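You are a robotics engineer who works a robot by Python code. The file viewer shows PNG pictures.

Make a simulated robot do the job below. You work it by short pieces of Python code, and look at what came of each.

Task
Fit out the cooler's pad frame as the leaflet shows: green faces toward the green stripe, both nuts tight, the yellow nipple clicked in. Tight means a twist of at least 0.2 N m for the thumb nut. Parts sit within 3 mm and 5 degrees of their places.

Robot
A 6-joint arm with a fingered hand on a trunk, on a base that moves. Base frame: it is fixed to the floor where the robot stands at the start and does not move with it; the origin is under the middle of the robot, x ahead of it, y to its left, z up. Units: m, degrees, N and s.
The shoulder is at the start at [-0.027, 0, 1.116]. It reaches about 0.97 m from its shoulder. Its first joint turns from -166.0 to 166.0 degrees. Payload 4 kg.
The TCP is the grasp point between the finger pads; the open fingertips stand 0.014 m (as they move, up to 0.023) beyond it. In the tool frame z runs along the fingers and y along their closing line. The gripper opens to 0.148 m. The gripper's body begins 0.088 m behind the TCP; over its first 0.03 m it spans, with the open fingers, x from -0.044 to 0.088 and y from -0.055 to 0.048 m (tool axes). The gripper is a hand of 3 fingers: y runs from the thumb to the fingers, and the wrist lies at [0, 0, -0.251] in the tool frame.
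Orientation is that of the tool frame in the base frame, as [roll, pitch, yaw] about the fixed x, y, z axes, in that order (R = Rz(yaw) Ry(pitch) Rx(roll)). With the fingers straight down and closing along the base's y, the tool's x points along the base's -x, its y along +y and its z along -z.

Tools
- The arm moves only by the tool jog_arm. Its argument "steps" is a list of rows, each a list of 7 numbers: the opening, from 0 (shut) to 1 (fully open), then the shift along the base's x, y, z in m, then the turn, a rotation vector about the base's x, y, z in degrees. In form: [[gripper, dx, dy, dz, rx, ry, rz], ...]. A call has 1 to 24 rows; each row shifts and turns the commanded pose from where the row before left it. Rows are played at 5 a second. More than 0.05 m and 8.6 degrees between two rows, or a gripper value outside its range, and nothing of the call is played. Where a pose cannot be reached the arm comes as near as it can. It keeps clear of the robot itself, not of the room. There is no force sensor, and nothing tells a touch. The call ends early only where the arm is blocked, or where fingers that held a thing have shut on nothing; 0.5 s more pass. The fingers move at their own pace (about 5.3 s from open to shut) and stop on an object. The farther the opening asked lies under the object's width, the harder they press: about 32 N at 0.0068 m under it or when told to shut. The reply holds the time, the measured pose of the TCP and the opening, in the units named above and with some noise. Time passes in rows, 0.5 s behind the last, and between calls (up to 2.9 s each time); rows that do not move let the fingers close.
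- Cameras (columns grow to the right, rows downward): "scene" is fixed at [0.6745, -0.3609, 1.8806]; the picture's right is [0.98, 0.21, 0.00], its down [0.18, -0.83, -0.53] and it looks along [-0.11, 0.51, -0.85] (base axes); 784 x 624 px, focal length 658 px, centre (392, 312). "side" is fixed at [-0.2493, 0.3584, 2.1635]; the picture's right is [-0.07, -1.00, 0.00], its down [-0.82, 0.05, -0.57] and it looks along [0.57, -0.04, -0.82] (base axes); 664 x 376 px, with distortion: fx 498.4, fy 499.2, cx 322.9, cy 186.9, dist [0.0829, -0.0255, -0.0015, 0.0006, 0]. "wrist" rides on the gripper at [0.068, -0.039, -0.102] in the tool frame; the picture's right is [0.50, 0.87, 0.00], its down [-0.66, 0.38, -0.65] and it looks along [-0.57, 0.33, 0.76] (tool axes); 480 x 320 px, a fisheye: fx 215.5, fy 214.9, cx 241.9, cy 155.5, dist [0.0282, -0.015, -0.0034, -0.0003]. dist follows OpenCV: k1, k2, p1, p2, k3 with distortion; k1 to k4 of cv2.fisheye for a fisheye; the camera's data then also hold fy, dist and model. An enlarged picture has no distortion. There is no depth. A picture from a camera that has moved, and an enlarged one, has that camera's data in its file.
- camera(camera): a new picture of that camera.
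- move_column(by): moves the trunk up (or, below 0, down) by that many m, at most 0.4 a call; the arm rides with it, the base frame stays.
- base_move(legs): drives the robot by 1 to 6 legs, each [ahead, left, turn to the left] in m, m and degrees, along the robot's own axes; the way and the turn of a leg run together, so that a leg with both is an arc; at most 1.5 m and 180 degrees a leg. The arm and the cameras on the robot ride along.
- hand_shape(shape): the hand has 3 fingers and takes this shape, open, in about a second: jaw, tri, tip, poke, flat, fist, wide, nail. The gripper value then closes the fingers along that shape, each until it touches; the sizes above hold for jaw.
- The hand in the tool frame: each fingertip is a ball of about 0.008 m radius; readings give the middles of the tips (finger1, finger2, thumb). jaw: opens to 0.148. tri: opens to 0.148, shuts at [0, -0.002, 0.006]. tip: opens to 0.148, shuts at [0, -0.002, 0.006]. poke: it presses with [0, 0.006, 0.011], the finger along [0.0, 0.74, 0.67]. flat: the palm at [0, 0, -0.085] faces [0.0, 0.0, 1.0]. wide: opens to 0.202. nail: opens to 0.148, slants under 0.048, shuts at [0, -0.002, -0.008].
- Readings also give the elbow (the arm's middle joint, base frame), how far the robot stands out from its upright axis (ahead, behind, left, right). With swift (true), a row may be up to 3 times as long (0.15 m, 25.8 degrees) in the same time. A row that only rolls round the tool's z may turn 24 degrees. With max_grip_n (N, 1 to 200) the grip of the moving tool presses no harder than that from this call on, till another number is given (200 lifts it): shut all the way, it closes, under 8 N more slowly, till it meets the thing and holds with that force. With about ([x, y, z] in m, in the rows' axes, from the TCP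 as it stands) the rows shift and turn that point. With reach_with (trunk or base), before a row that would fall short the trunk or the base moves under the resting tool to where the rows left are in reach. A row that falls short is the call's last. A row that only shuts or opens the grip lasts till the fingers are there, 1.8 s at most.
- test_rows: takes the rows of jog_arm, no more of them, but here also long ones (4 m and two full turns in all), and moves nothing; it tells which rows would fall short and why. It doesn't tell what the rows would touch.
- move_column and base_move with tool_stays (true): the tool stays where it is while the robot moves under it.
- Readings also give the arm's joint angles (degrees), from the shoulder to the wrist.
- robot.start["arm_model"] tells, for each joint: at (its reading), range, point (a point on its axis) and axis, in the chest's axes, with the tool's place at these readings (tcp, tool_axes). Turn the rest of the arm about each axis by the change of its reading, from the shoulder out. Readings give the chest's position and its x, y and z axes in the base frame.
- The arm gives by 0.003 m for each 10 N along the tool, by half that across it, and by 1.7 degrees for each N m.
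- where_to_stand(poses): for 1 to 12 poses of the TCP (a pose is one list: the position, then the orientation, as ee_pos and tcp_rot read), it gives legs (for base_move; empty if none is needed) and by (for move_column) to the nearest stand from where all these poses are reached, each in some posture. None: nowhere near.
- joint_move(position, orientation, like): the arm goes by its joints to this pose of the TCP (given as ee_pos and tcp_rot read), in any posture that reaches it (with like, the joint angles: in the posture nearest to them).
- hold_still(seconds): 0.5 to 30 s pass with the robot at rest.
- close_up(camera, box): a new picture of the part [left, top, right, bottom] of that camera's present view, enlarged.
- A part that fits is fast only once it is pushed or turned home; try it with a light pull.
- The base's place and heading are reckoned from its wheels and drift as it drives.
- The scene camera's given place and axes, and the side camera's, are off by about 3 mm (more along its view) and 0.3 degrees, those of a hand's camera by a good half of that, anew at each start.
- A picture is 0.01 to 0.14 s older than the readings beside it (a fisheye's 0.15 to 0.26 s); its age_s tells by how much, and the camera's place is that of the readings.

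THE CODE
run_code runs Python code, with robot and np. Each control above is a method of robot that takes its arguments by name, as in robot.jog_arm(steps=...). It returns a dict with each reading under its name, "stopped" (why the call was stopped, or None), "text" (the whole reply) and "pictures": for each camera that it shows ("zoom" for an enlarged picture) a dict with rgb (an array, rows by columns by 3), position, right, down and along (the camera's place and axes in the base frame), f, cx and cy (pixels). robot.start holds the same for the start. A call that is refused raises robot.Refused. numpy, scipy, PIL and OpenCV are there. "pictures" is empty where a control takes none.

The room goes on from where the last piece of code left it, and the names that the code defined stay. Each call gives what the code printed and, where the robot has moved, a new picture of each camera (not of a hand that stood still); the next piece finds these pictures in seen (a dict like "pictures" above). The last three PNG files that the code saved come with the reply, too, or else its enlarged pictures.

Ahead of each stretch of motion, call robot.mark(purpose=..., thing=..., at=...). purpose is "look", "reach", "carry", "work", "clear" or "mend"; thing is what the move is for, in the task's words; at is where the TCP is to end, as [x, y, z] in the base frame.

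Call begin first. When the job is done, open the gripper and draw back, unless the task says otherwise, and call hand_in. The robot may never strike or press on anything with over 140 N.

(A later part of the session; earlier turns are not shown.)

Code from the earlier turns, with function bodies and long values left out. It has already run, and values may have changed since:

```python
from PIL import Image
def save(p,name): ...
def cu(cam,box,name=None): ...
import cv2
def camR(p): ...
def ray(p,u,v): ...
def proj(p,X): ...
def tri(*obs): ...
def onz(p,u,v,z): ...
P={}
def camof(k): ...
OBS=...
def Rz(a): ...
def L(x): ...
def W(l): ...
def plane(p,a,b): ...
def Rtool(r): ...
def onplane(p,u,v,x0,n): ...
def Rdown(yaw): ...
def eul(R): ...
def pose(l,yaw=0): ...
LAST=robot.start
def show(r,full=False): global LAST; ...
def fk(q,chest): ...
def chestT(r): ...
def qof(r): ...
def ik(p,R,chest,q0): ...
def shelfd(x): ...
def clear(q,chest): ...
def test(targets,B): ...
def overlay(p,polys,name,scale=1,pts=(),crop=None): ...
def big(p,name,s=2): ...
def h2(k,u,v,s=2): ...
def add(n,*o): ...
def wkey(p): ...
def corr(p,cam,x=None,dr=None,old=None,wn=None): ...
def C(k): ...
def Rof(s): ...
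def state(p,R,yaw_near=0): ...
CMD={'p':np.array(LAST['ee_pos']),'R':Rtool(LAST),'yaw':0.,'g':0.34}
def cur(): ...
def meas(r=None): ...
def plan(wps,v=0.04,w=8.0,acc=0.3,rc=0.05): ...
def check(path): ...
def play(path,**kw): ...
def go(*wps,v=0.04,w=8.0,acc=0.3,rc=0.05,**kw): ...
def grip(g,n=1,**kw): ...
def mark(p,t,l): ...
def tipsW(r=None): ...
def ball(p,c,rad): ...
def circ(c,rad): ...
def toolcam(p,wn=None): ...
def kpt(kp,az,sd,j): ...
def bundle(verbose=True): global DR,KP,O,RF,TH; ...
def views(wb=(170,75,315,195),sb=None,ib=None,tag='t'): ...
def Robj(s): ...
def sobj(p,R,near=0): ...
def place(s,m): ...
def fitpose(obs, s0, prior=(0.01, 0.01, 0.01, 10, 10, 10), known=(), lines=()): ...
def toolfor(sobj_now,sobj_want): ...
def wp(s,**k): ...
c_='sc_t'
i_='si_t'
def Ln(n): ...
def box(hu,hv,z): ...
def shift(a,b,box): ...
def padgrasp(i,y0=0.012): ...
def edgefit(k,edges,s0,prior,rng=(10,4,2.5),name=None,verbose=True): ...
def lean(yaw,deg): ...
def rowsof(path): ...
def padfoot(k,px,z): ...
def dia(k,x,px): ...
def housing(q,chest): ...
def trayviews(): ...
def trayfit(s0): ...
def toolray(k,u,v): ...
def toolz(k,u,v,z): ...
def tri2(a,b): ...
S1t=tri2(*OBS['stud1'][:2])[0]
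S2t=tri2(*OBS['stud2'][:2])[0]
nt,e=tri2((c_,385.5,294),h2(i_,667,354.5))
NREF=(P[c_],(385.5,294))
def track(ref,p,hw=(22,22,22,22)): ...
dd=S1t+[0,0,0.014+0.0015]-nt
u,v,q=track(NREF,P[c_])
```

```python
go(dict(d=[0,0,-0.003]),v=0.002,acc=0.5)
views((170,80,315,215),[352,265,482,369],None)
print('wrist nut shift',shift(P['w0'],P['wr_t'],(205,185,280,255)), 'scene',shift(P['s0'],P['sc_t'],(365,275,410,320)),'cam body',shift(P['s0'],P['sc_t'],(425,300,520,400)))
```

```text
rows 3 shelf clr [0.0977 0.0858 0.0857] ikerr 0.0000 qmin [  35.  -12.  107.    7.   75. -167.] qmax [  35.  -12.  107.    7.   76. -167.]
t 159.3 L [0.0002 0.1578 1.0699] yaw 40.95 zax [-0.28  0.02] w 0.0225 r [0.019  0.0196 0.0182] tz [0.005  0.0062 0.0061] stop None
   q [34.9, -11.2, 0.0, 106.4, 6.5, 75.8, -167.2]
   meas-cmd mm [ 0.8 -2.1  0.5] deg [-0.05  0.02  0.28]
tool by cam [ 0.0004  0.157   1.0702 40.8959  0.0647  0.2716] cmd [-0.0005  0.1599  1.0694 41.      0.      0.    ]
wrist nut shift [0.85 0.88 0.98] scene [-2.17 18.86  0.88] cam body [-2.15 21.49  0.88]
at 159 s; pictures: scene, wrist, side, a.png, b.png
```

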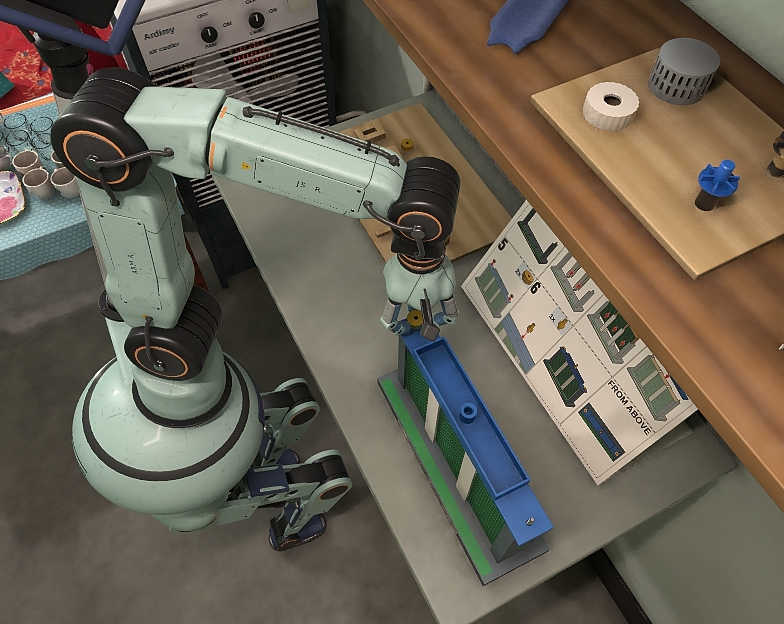

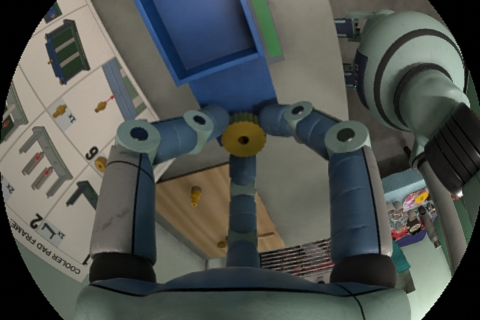

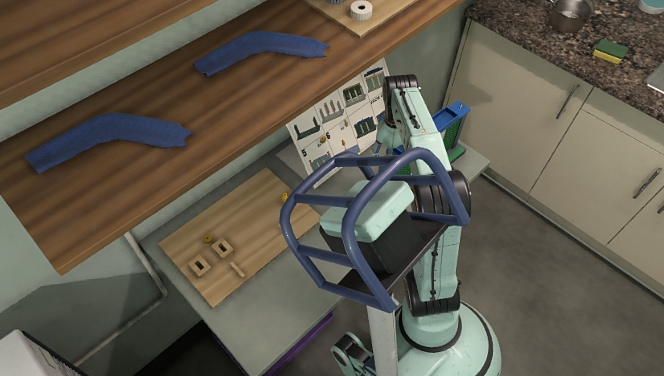

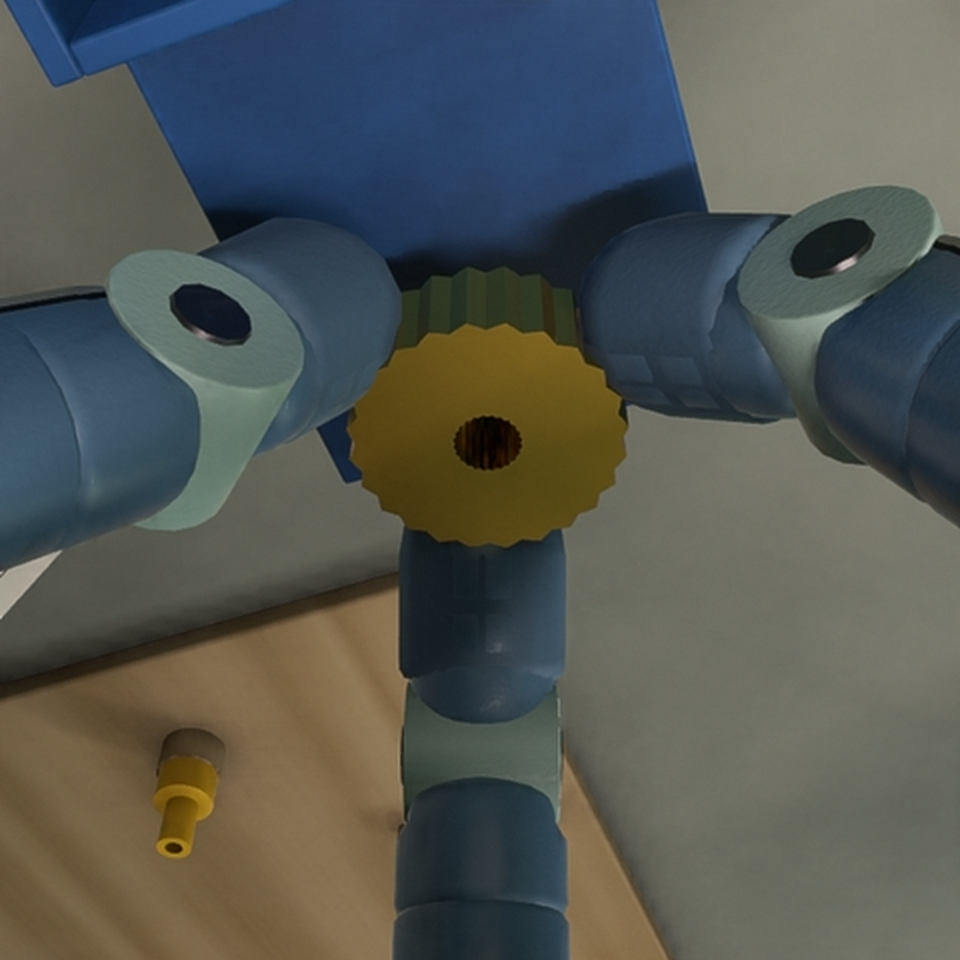

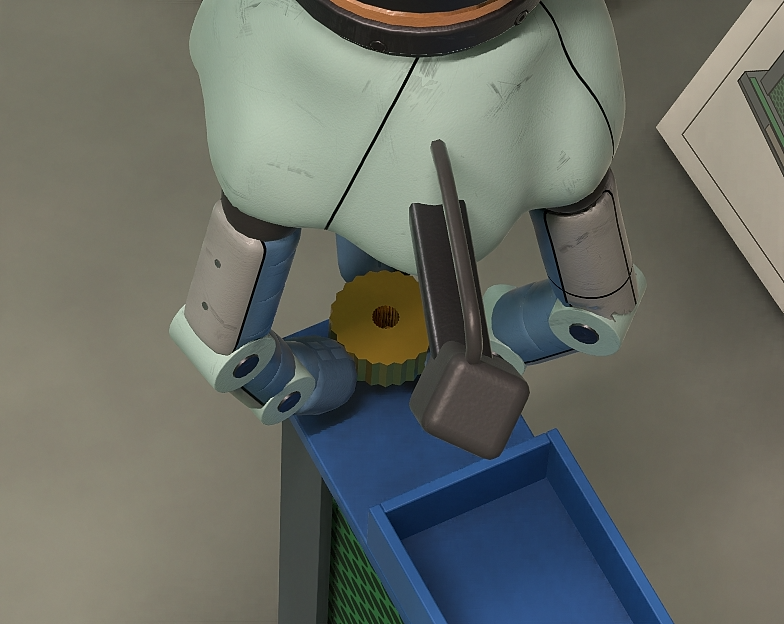

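```python
P['w1']=P['wr_t'];P['s1']=P['sc_t']
go(dict(d=[0,0,-0.0035]),v=0.002,acc=0.5)
views((170,80,315,215),[352,265,482,369],None)
print('wrist nut shift',shift(P['w0'],P['wr_t'],(205,185,280,255)), 'scene',shift(P['s0'],P['sc_t'],(335,275,410,320)),'cam body',shift(P['s0'],P['sc_t'],(425,300,520,400)))
print('since last: scene',shift(P['s1'],P['sc_t'],(335,275,420,350)),'cam body',shift(P['s1'],P['sc_t'],(425,320,520,420)))
```

```text
rows 3 shelf clr [0.0991 0.0878 0.0876] ikerr 0.0000 qmin [  35.  -12.  107.    7.   75. -167.] qmax [  35.  -12.  108.    7.   75. -167.]
t 160.4 L [0.     0.1565 1.0652] yaw 40.95 zax [-0.28  0.02] w 0.0226 r [0.0193 0.0196 0.0182] tz [0.0064 0.0062 0.0061] stop None
   q [34.8, -11.1, 0.0, 106.9, 6.5, 75.2, -167.1]
   meas-cmd mm [ 0.6 -3.4 -0.7] deg [-0.05  0.02  0.28]
tool by cam [ 0.0002  0.158   1.066  40.9762  0.0104  0.2215] cmd [-0.0005  0.1599  1.0659 41.      0.      0.    ]
wrist nut shift [ 0.26 -1.14  0.89] scene [-0.11 28.83  0.84] cam body [-1.15 31.92  0.85]
since last: scene [1.8  9.91 0.84] cam body [0.94 9.11 0.97]
at 160 s; pictures: scene, wrist, side, a.png, b.png
```

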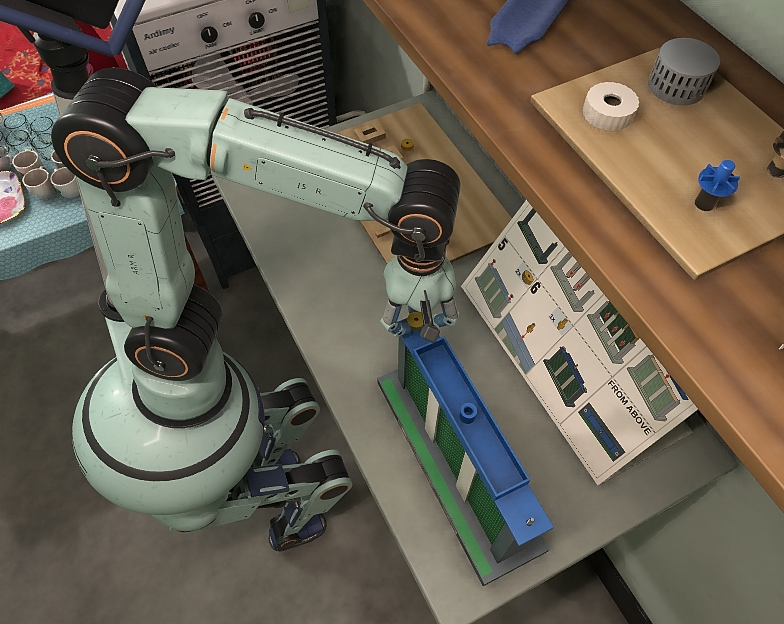

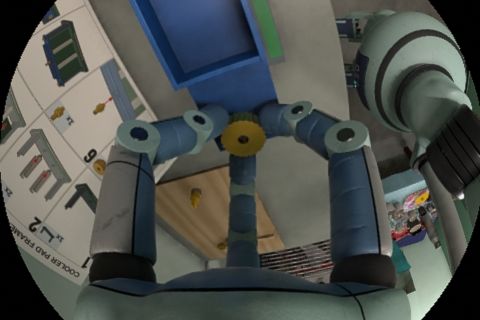

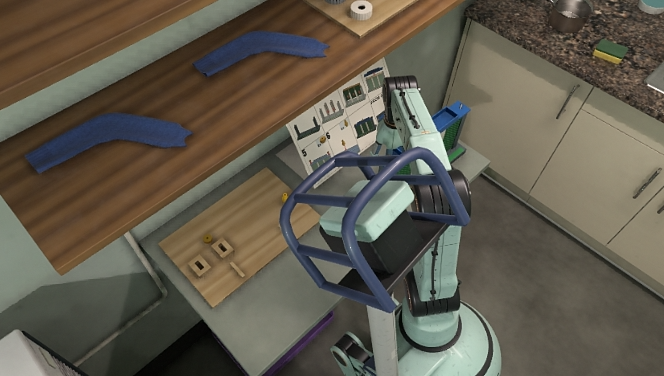

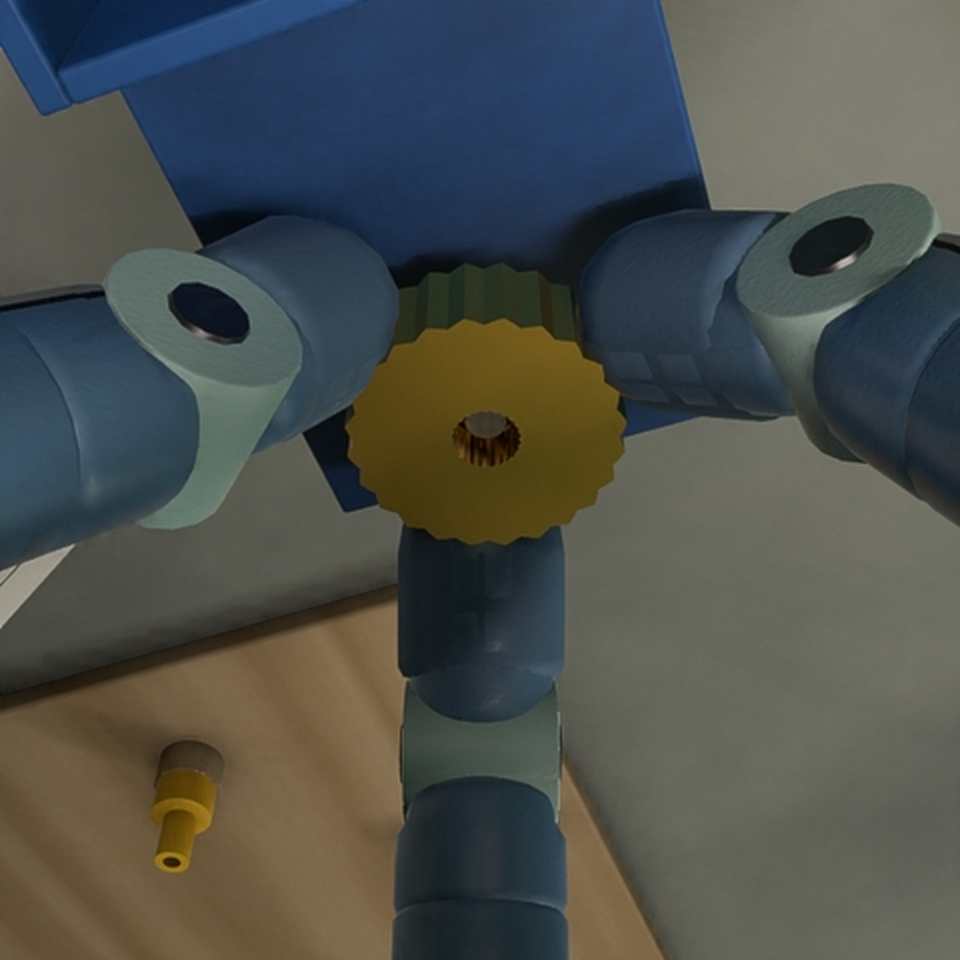

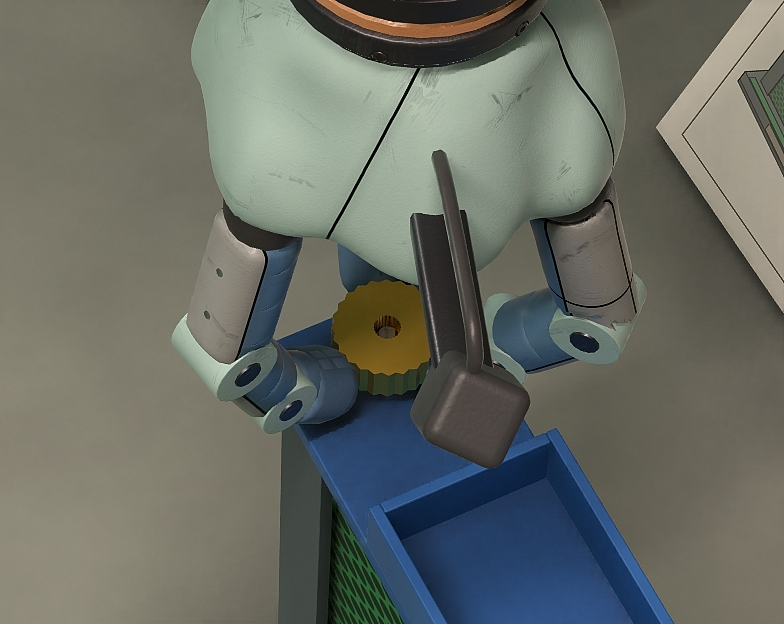

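```python
P['w1']=P['wr_t'];P['s1']=P['sc_t']
go(dict(d=[0,0,-0.002]),v=0.0015,acc=0.6)
views((170,80,315,215),[352,265,482,369],None)
print('wrist nut shift',shift(P['w0'],P['wr_t'],(175,135,310,190)),shift(P['w1'],P['wr_t'],(175,135,310,190)),'knuckle',shift(P['w1'],P['wr_t'],(50,120,150,200)))
print('since last: scene',shift(P['s1'],P['sc_t'],(335,285,420,360)),'cam body',shift(P['s1'],P['sc_t'],(425,330,520,430)),'bg',shift(P['s1'],P['sc_t'],(360,480,480,580)))
```

```text
rows 3 shelf clr [0.1006 0.0898 0.0896] ikerr 0.0000 qmin [  35.  -12.  108.    7.   74. -167.] qmax [  35.  -12.  108.    7.   75. -167.]
t 161.1 L [-0.0002  0.1567  1.0648] yaw 40.95 zax [-0.22 -0.06] w 0.0225 r [0.0197 0.0196 0.0182] tz [0.005  0.0062 0.0061] stop None
   q [34.9, -11.2, 0.0, 107.0, 6.6, 75.0, -167.2]
   meas-cmd mm [ 0.3 -3.2  0.9] deg [-0.05 -0.06  0.22]
tool by cam [-0.0001  0.1581  1.0657 40.9903 -0.0297  0.1615] cmd [-0.0005  0.1599  1.0639 41.      0.      0.    ]
wrist nut shift [-1.02  0.19  0.99] [-1.45  0.88  0.99] knuckle [-0.35 -0.08  0.99]
since last: scene [-0.11  0.13  0.93] cam body [-2.85  0.09  0.94] bg [-0.01  0.01  1.  ]
at 161 s; pictures: scene, wrist, side, a.png, b.png
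```

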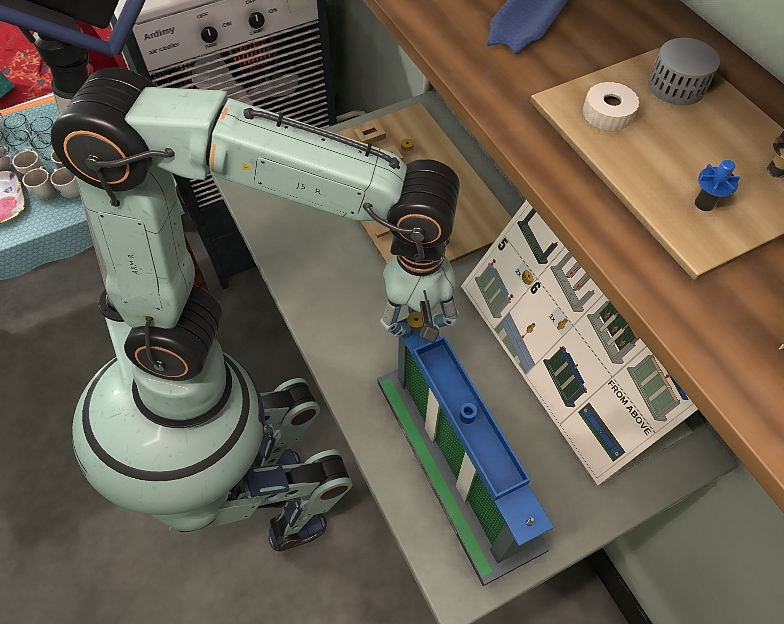

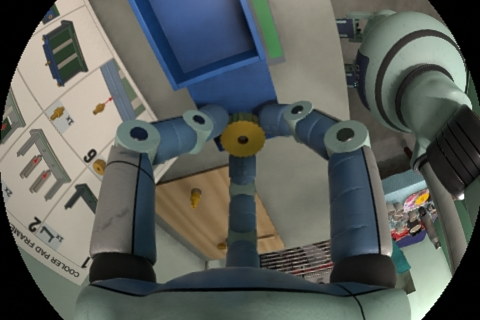

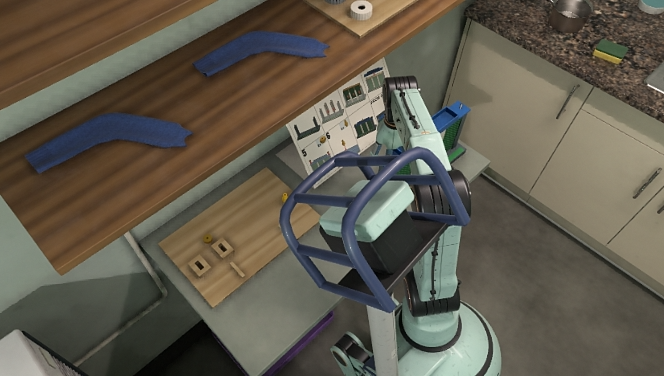

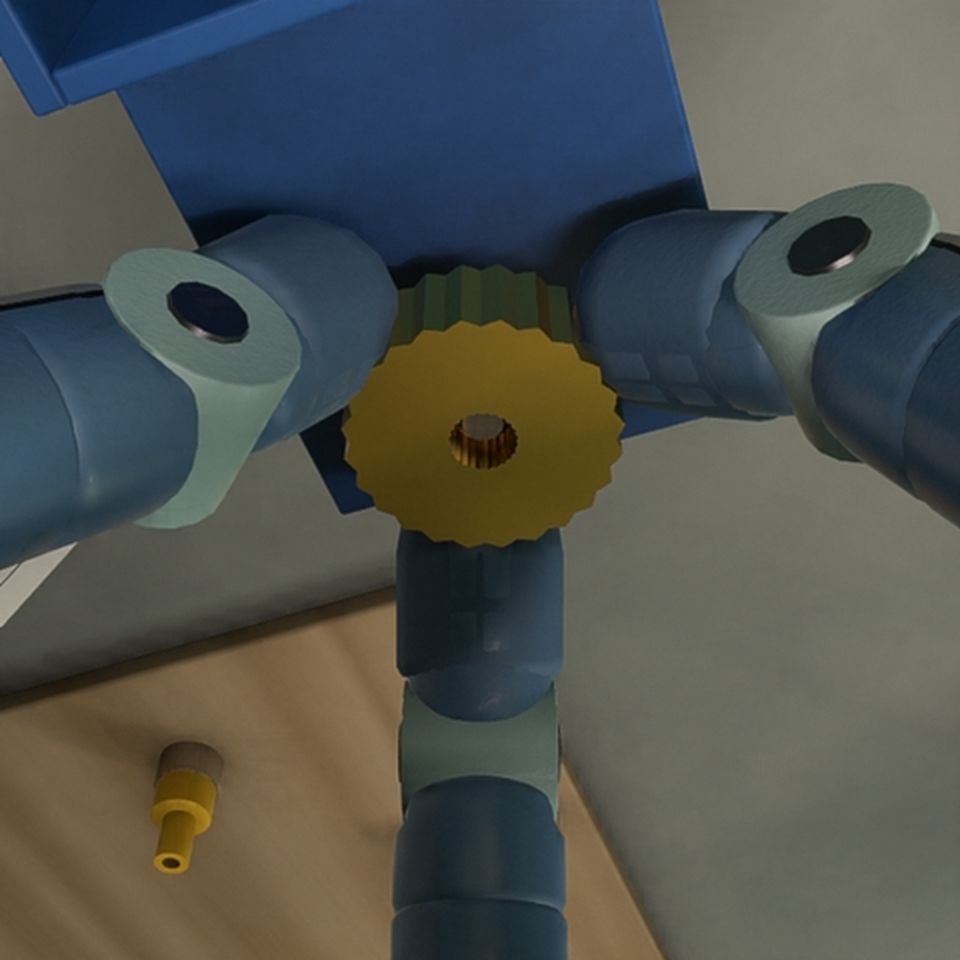

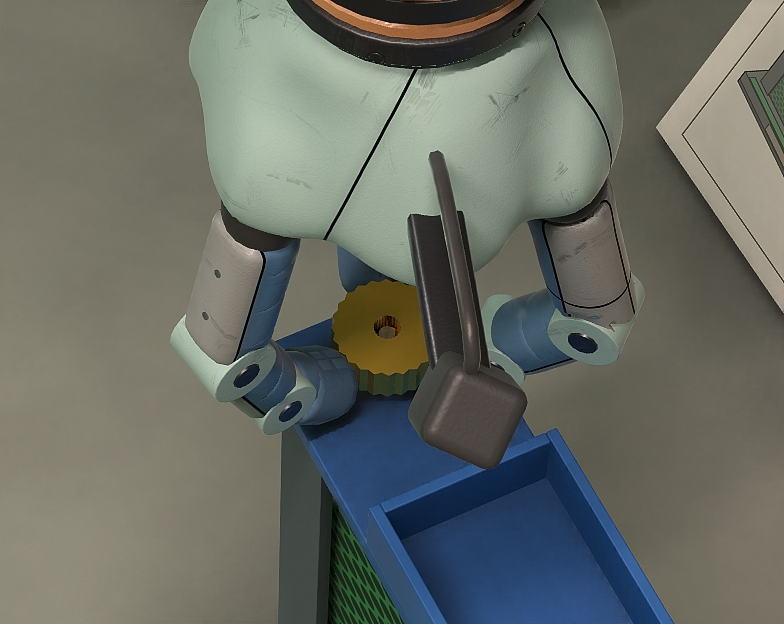

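```python
P['wA']=P['wr_t'];P['sA']=P['sc_t']
mark('work','first thumb nut',[-0.0003,0.1574,1.064])
go(dict(yaw=41-334),w=21,acc=0.35)
views((170,80,315,215),[352,265,482,369],[335,125,445,187])
print(LAST['text'])
print('wrist nut shift',shift(P['wA'],P['wr_t'],(175,135,310,190)),'knuckle',shift(P['wA'],P['wr_t'],(50,120,150,200)))
```

```text
rows 18 shelf clr [0.1013 0.0908 0.0906] ikerr 0.0000 qmin [  35.  -12.  108.    7.   74. -160.] qmax [ 35. -12. 108.   7.  74. 167.]
t 165.1 L [0.0005 0.1577 1.0644] yaw 66.85 zax [ 0.09 -0.04] w 0.0225 r [0.0197 0.0196 0.0182] tz [0.0067 0.0062 0.0061] stop None
   q [35.0, -11.2, 0.0, 107.2, 6.8, 74.7, 166.8]
   meas-cmd mm [ 1.1 -2.2  0.5] deg [-0.15 -0.04 -0.09]
tool by cam [   0.001     0.1577    1.0647 -293.2239    0.1883   -0.1597] cmd [  -0.0005    0.1599    1.0639 -293.        0.        0.    ]
time: 165.1
ee_pos: [0.6044, 0.1216, 1.0644]
tcp_rot: [-179.9, 0.0, -75.3]
grip_width: 0.0225
shape: tri
fingertips: [[0.0169, 0.0102, 0.0067], [-0.0166, 0.0105, 0.0062], [-0.0003, -0.0182, 0.0061]]
joint angles: [35.0, -11.2, 0.0, 107.2, 6.8, 74.7, 166.8]
elbow: [0.2616, 0.1076, 1.369]
joints allow a turn about the tool's z of: [0.0, -340.0]
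trunk travel left (down, up): [-0.147, 0.17]
robot x, y, heading: [0.2661, 0.087, 37.5]
stands out: [0.349, 0.316, 0.33, 0.287]
chest position: [0.2154, 0.0471, 1.0033]
chest axes: [[0.776, 0.5991, -0.1974], [-0.6111, 0.7915, 0.0001], [0.1563, 0.1206, 0.9803]]
wrist nut shift [-0.79 -1.34  0.89] knuckle [-0.07  0.2   0.83]
at 165 s; pictures: scene, wrist, side, a.png, b.png, c.png
```

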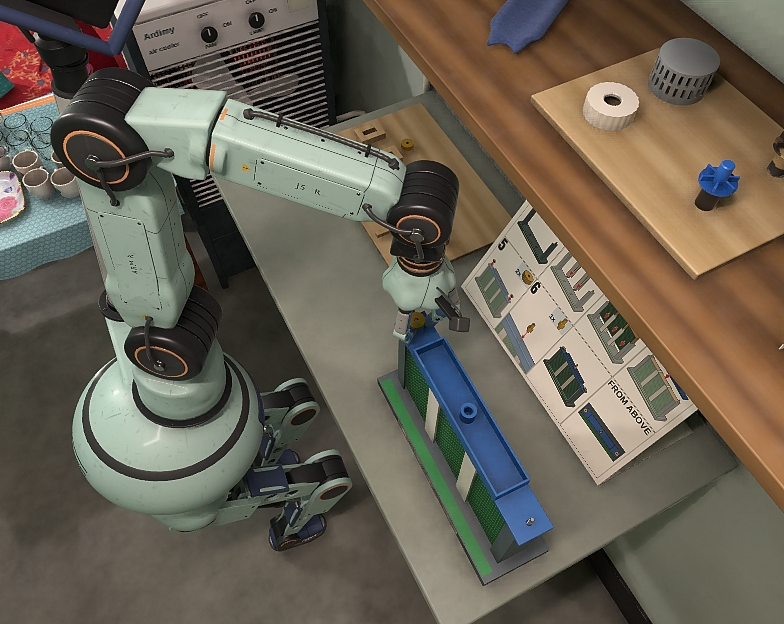

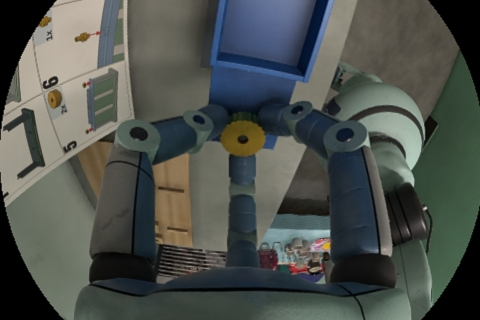

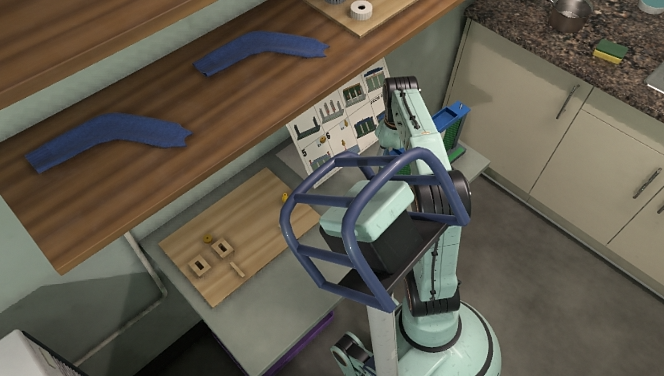

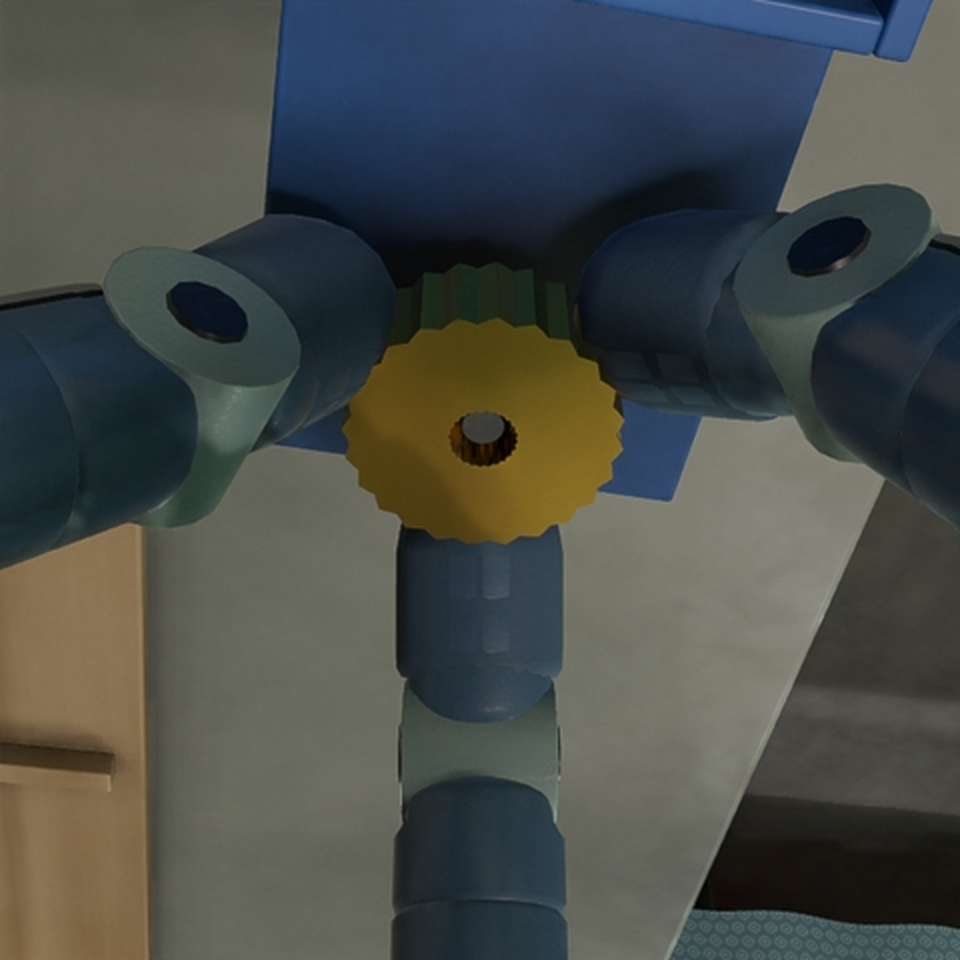

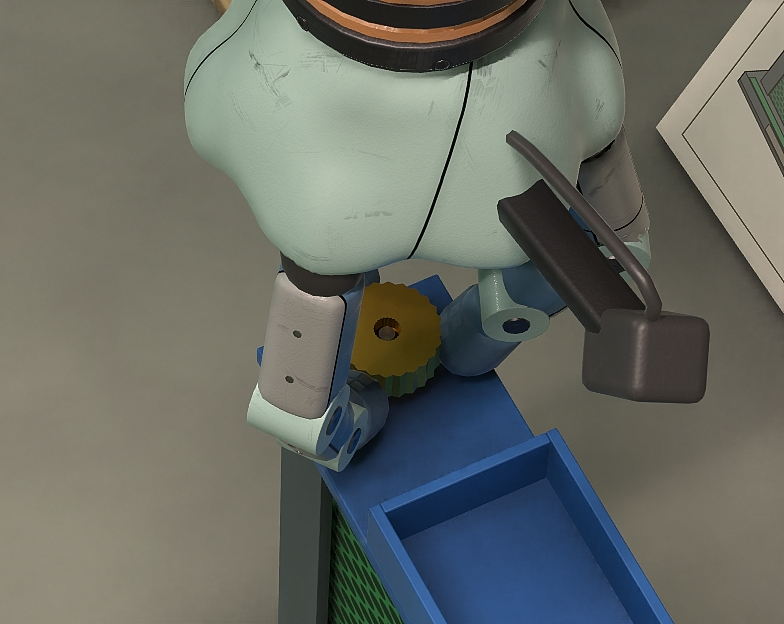

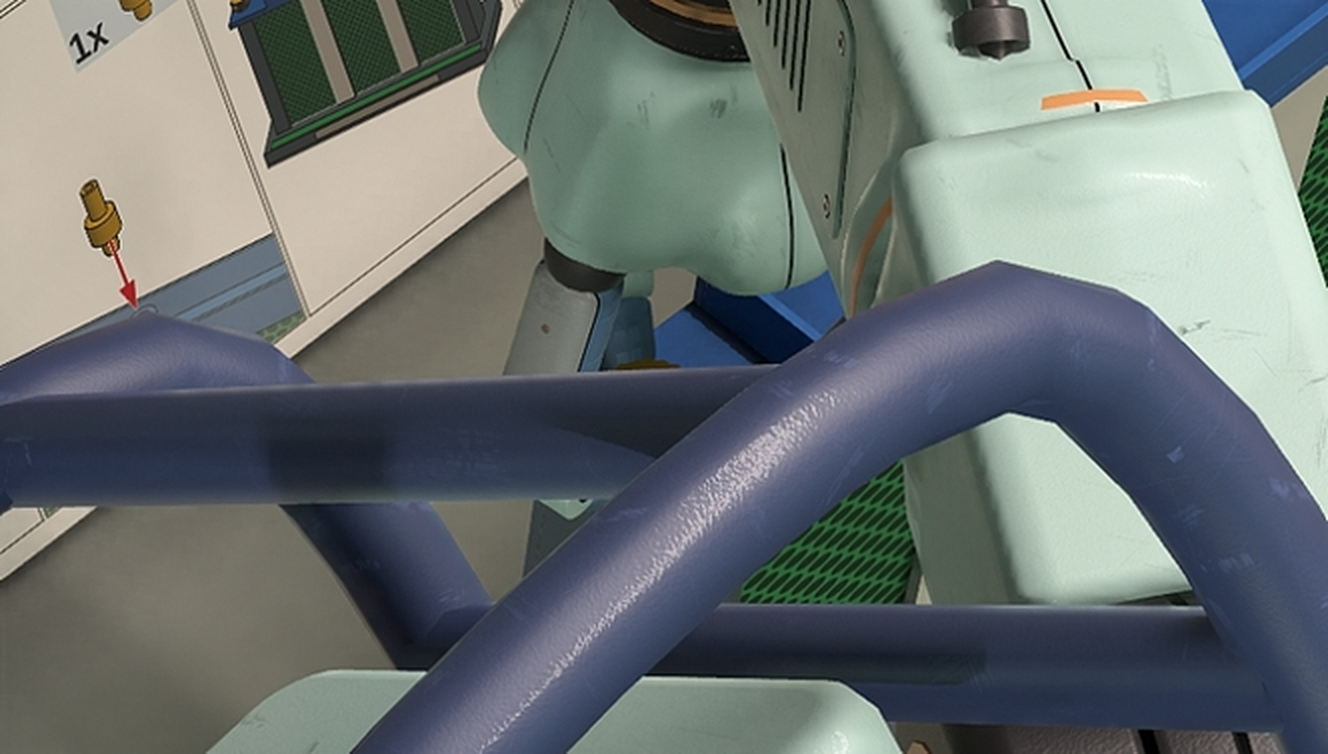

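```python
def crop(p,c,h=40,s=6):
    a=p['rgb'][int(c[1])-h:int(c[1])+h,int(c[0])-h:int(c[0])+h];return cv2.resize(a,None,fx=s,fy=s,interpolation=cv2.INTER_CUBIC)
P['wB']=P['wr_t'];P['sB']=P['sc_t']
im=np.vstack([np.hstack([crop(P['sA'],(387,328)),crop(P['sB'],(387,328))]),np.hstack([crop(P['wA'],(241,219)),crop(P['wB'],(241,219))])])
Image.fromarray(im).save('a.png')
print(P['wA']['rgb'].shape)
```

```text
(480, 480, 3)
at 165 s; pictures: a.png
```

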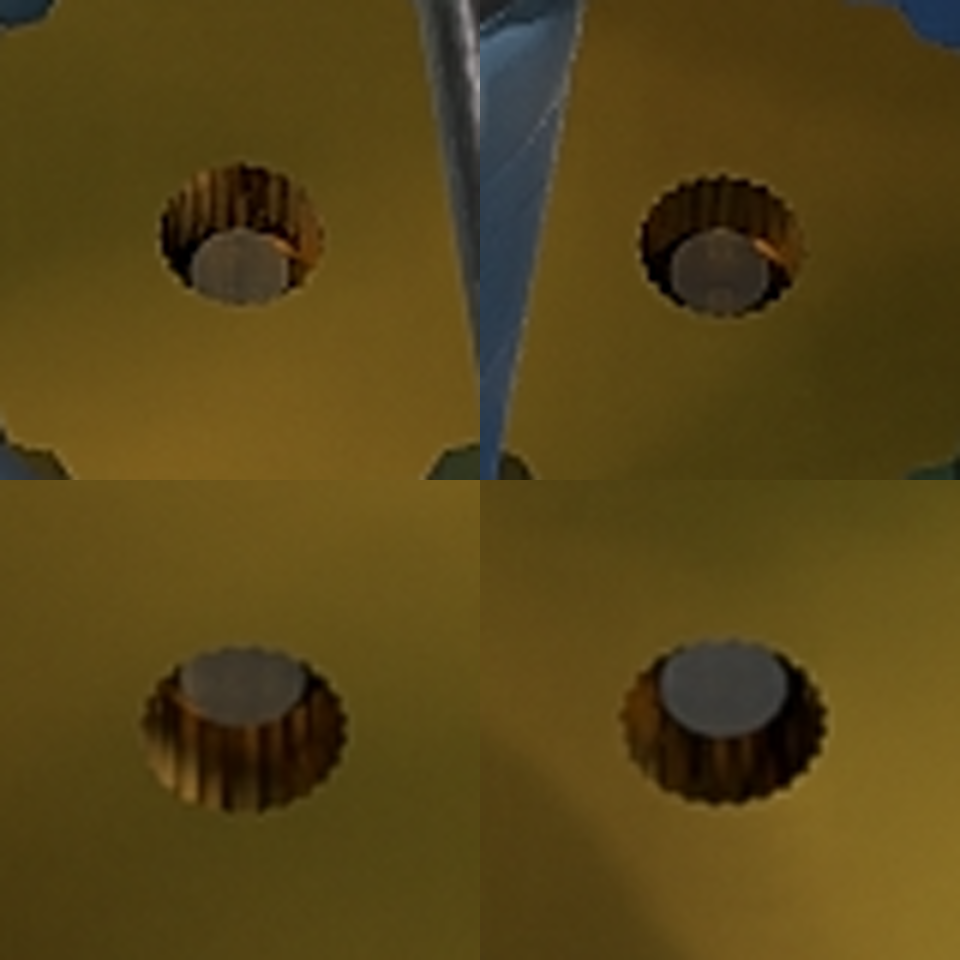

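```python
def ramp(total,first=(8.0,16.0),last=(16.0,8.0),wmax=23.5):
    rest=abs(total)-sum(first)-sum(last);n=int(np.ceil(rest/wmax))
    return np.sign(total)*np.array(list(first)+[rest/n]*n+list(last))
def windback(yaw1,z1,g=0.24,lift=0.005,N=8):
    s=np.append(cur(),g);path=[s.copy()]
    ds=ramp(yaw1-s[3],(5,8.4,16),(16,8.4,5));zt=max(s[2],z1)+lift;z0=s[2]
    for i,d in enumerate(ds):
        s=s.copy();s[3]+=d
        if i<2: s[2]=z0+(zt-z0)*(i+1)/2
        if i>=len(ds)-2: s[2]=zt+(z1-zt)*(i-len(ds)+3)/2
        path.append(s)
    s=s.copy();s[6]=0;path.append(s)
    m,em,qs=check(path);assert np.abs(qs[:,5]).max()<171 and len(path)<=24
    return play(path,max_grip_n=N)
def screw(dyaw,dz=-0.0008,**kw):
    s=np.append(cur(),0);path=[]
    for i,d in enumerate(ramp(dyaw)):
        s=s.copy();s[3]+=d
        if i==0: s[2]+=dz
        path.append(s)
    m,em,qs=check(path);assert np.abs(qs[:,5]).max()<171 and len(path)<=24
    return play(path,**kw)
WB=(170,80,315,215);SB1=[352,265,482,369]
def snap(tag,sb):
    P['w'+tag]=cu('wrist',list(WB));P['s'+tag]=cu('scene',list(sb))
    print(tag,'tool by cam',state(*toolcam(P['w'+tag]),CMD['yaw']),'cmd',cur())
def cmpim(a,b,c=(387,328)):
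    im=np.vstack([np.hstack([crop(P['s'+a],c),crop(P['s'+b],c)]),np.hstack([crop(P['w'+a],(241,219)),crop(P['w'+b],(241,219))])])
    Image.fromarray(im).save('a.png')
    Image.fromarray(np.hstack([crop(P['w'+a],(241,200),120,3),crop(P['w'+b],(241,200),120,3)])).save('b.png')
    Image.fromarray(P['s'+b]['rgb']).save('c.png')
mark('work','first thumb nut',[-0.0003,0.1574,1.065])
r=windback(41,1.0652,lift=0.004)
snap('C',SB1)
assert not r['stopped'] and r['grip_width']<0.026
screw(-334)
snap('D',SB1);cmpim('C','D')
```

```text
rows 20 shelf clr [0.0988 0.0873 0.0871] ikerr 0.0000 qmin [  35.  -12.  107.    7.   74. -167.] qmax [ 35. -12. 108.   7.  75. 167.]
t 171.3 L [-0.      0.1586  1.0661] yaw 41.05 zax [0.01 0.14] w 0.0218 r [0.0185 0.0183 0.0189] tz [0.0056 0.0058 0.006 ] stop None
   q [35.0, -11.3, 0.0, 107.2, 6.8, 74.9, -167.3]
   meas-cmd mm [ 0.5 -1.3  0.9] deg [ 0.05  0.14 -0.01]
C tool by cam [-0.0002  0.1587  1.065  40.9817  0.2104 -0.1538] cmd [-0.0005  0.1599  1.0652 41.      0.      0.    ]
rows 17 shelf clr [0.101  0.0904 0.0902] ikerr 0.0000 qmin [  35.  -12.  108.    7.   75. -159.] qmax [ 35. -12. 108.   7.  75. 167.]
t 175.2 L [0.0004 0.1583 1.0641] yaw 66.85 zax [-0.21 -0.24] w 0.0223 r [0.0185 0.0193 0.0181] tz [0.0056 0.0062 0.0067] stop None
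   q [34.7, -11.2, 0.0, 107.2, 6.4, 74.7, 167.1]
   meas-cmd mm [ 0.9 -1.6 -0.3] deg [-0.15 -0.24  0.21]
D tool by cam [  -0.0006    0.1584    1.0642 -293.1388   -0.1336    0.1958] cmd [  -0.0005    0.1599    1.0644 -293.        0.        0.    ]
at 175 s; pictures: scene, wrist, side, a.png, b.png, c.png
```

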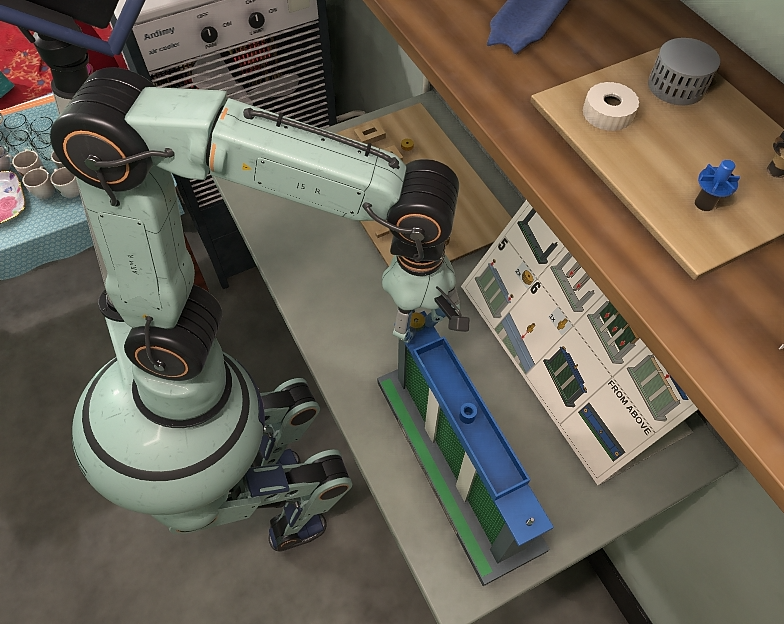

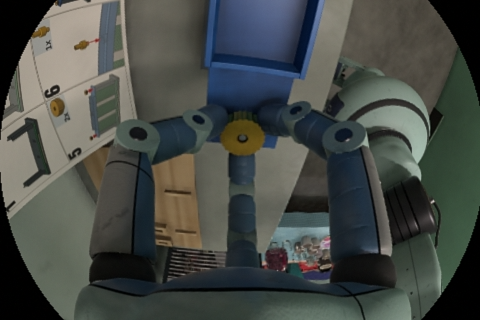

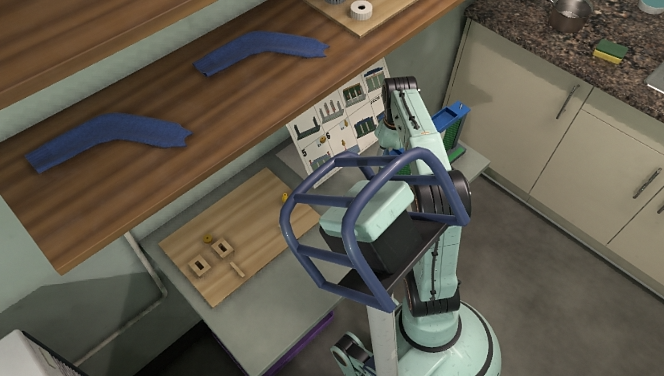

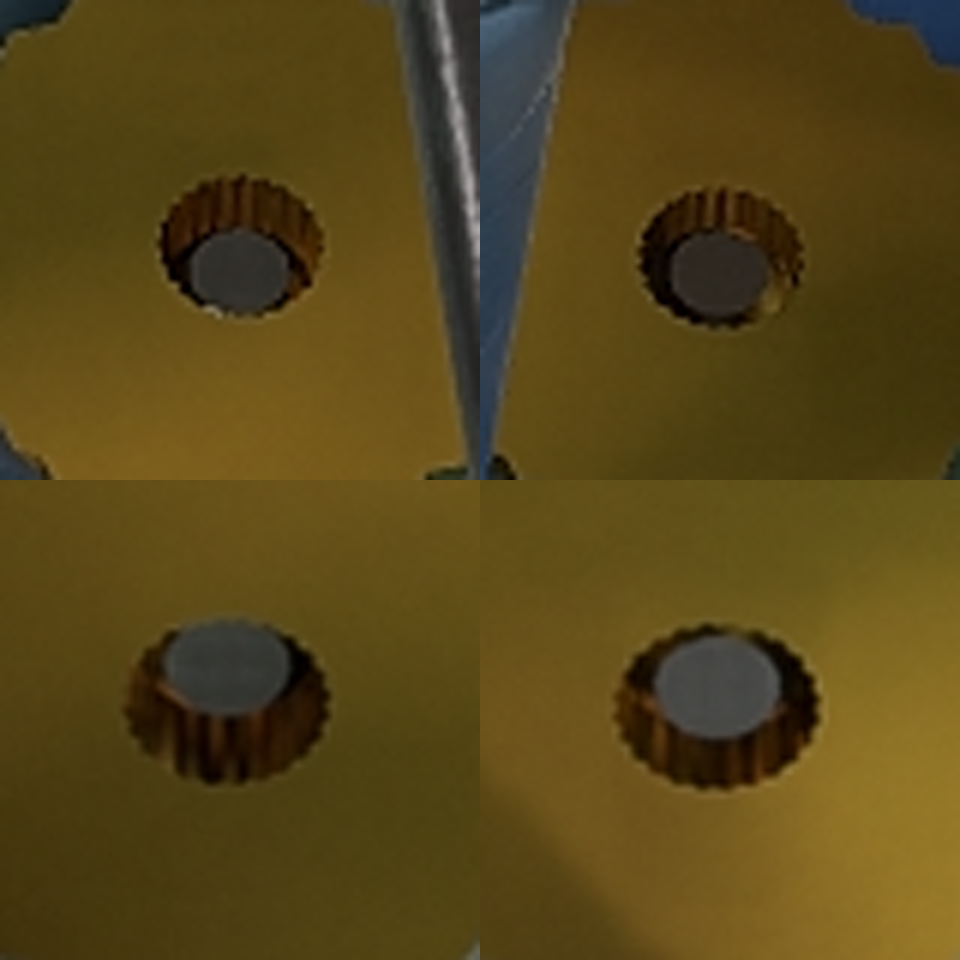

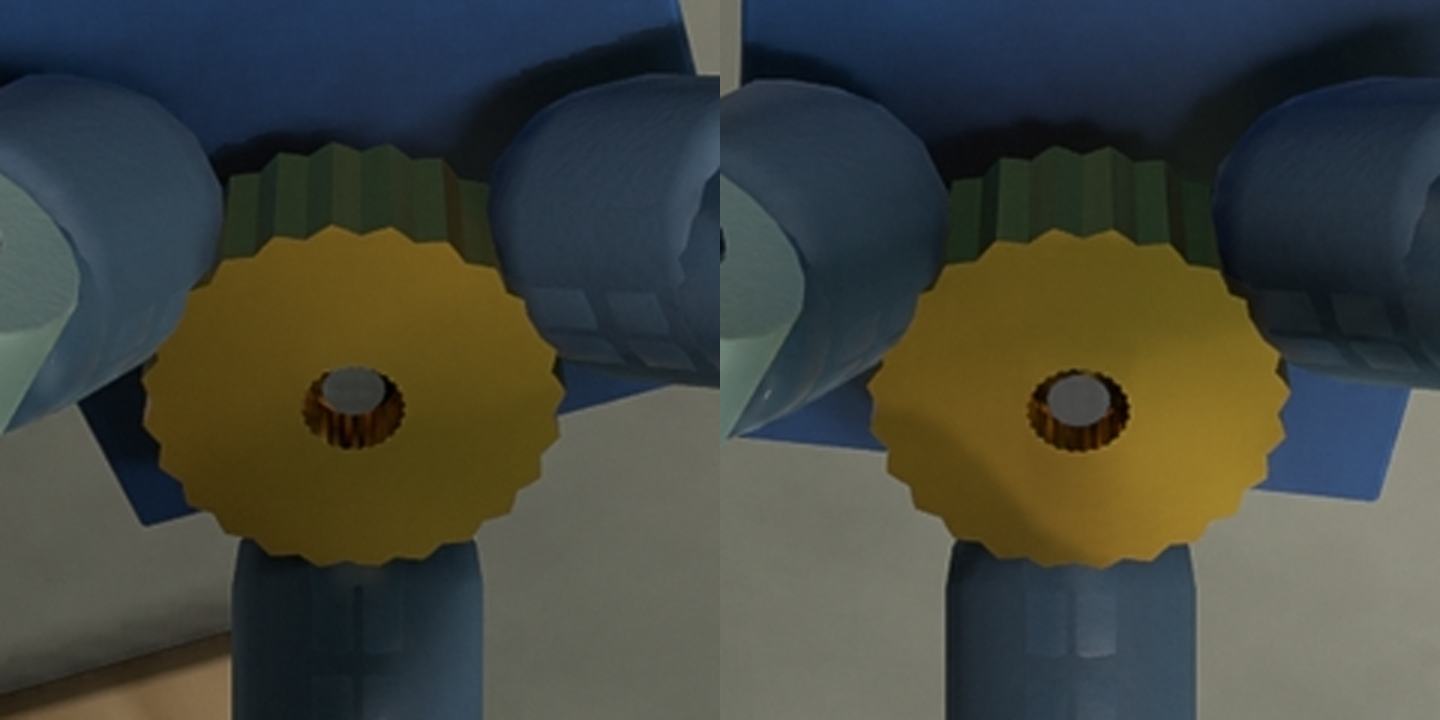

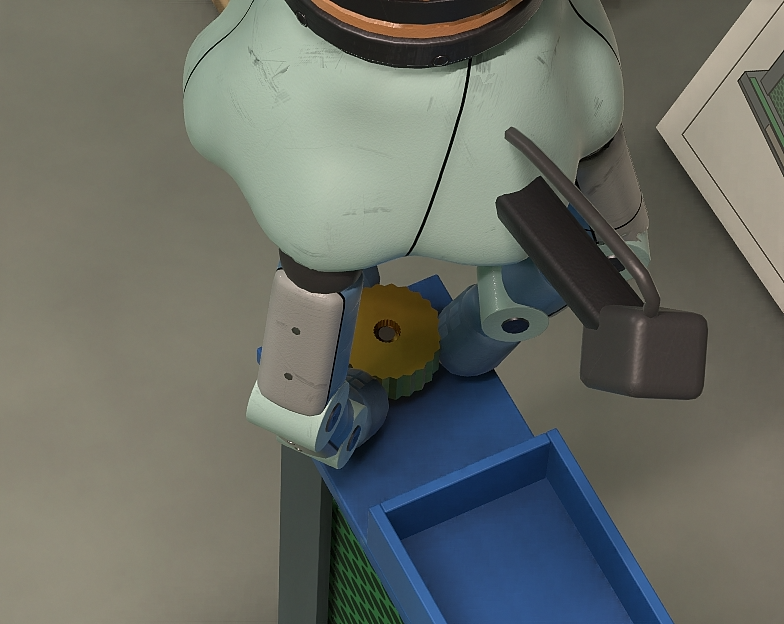

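```python
r=windback(41,1.0645,lift=0.004)
snap('E',SB1)
assert not r['stopped'] and r['grip_width']<0.026
screw(-334,dz=-0.0006)
snap('F',SB1);cmpim('E','F')
```

```text
rows 20 shelf clr [0.0991 0.0878 0.0876] ikerr 0.0000 qmin [  35.  -12.  107.    7.   75. -167.] qmax [ 35. -12. 108.   7.  75. 167.]
t 181.2 L [0.0001 0.1585 1.0638] yaw 40.85 zax [-0.01 -0.14] w 0.0227 r [0.0185 0.0189 0.0185] tz [0.0056 0.005  0.0056] stop None
   q [34.8, -11.3, 0.0, 107.3, 6.6, 74.7, -167.0]
   meas-cmd mm [ 0.6 -1.4 -0.7] deg [-0.15 -0.14  0.01]
E tool by cam [-0.0002  0.159   1.0633 40.77   -0.0355  0.1022] cmd [-0.0005  0.1599  1.0645 41.      0.      0.    ]
rows 17 shelf clr [0.1013 0.0908 0.0906] ikerr 0.0000 qmin [  35.  -12.  108.    7.   74. -159.] qmax [ 35. -12. 108.   7.  74. 167.]
t 185.9 L [0.0001 0.1585 1.0637] yaw 66.75 zax [-0.22 -0.01] w 0.0217 r [0.0185 0.0193 0.0185] tz [0.0056 0.0053 0.0056] stop None
   q [34.8, -11.2, 0.0, 107.3, 6.7, 74.8, 167.1]
   meas-cmd mm [ 0.6 -1.4 -0.2] deg [-0.25 -0.01  0.22]
F tool by cam [  -0.0009    0.1586    1.0648 -293.2645    0.1673    0.1599] cmd [  -0.0005    0.1599    1.0639 -293.        0.        0.    ]
at 186 s; pictures: scene, wrist, side, a.png, b.png, c.png
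```

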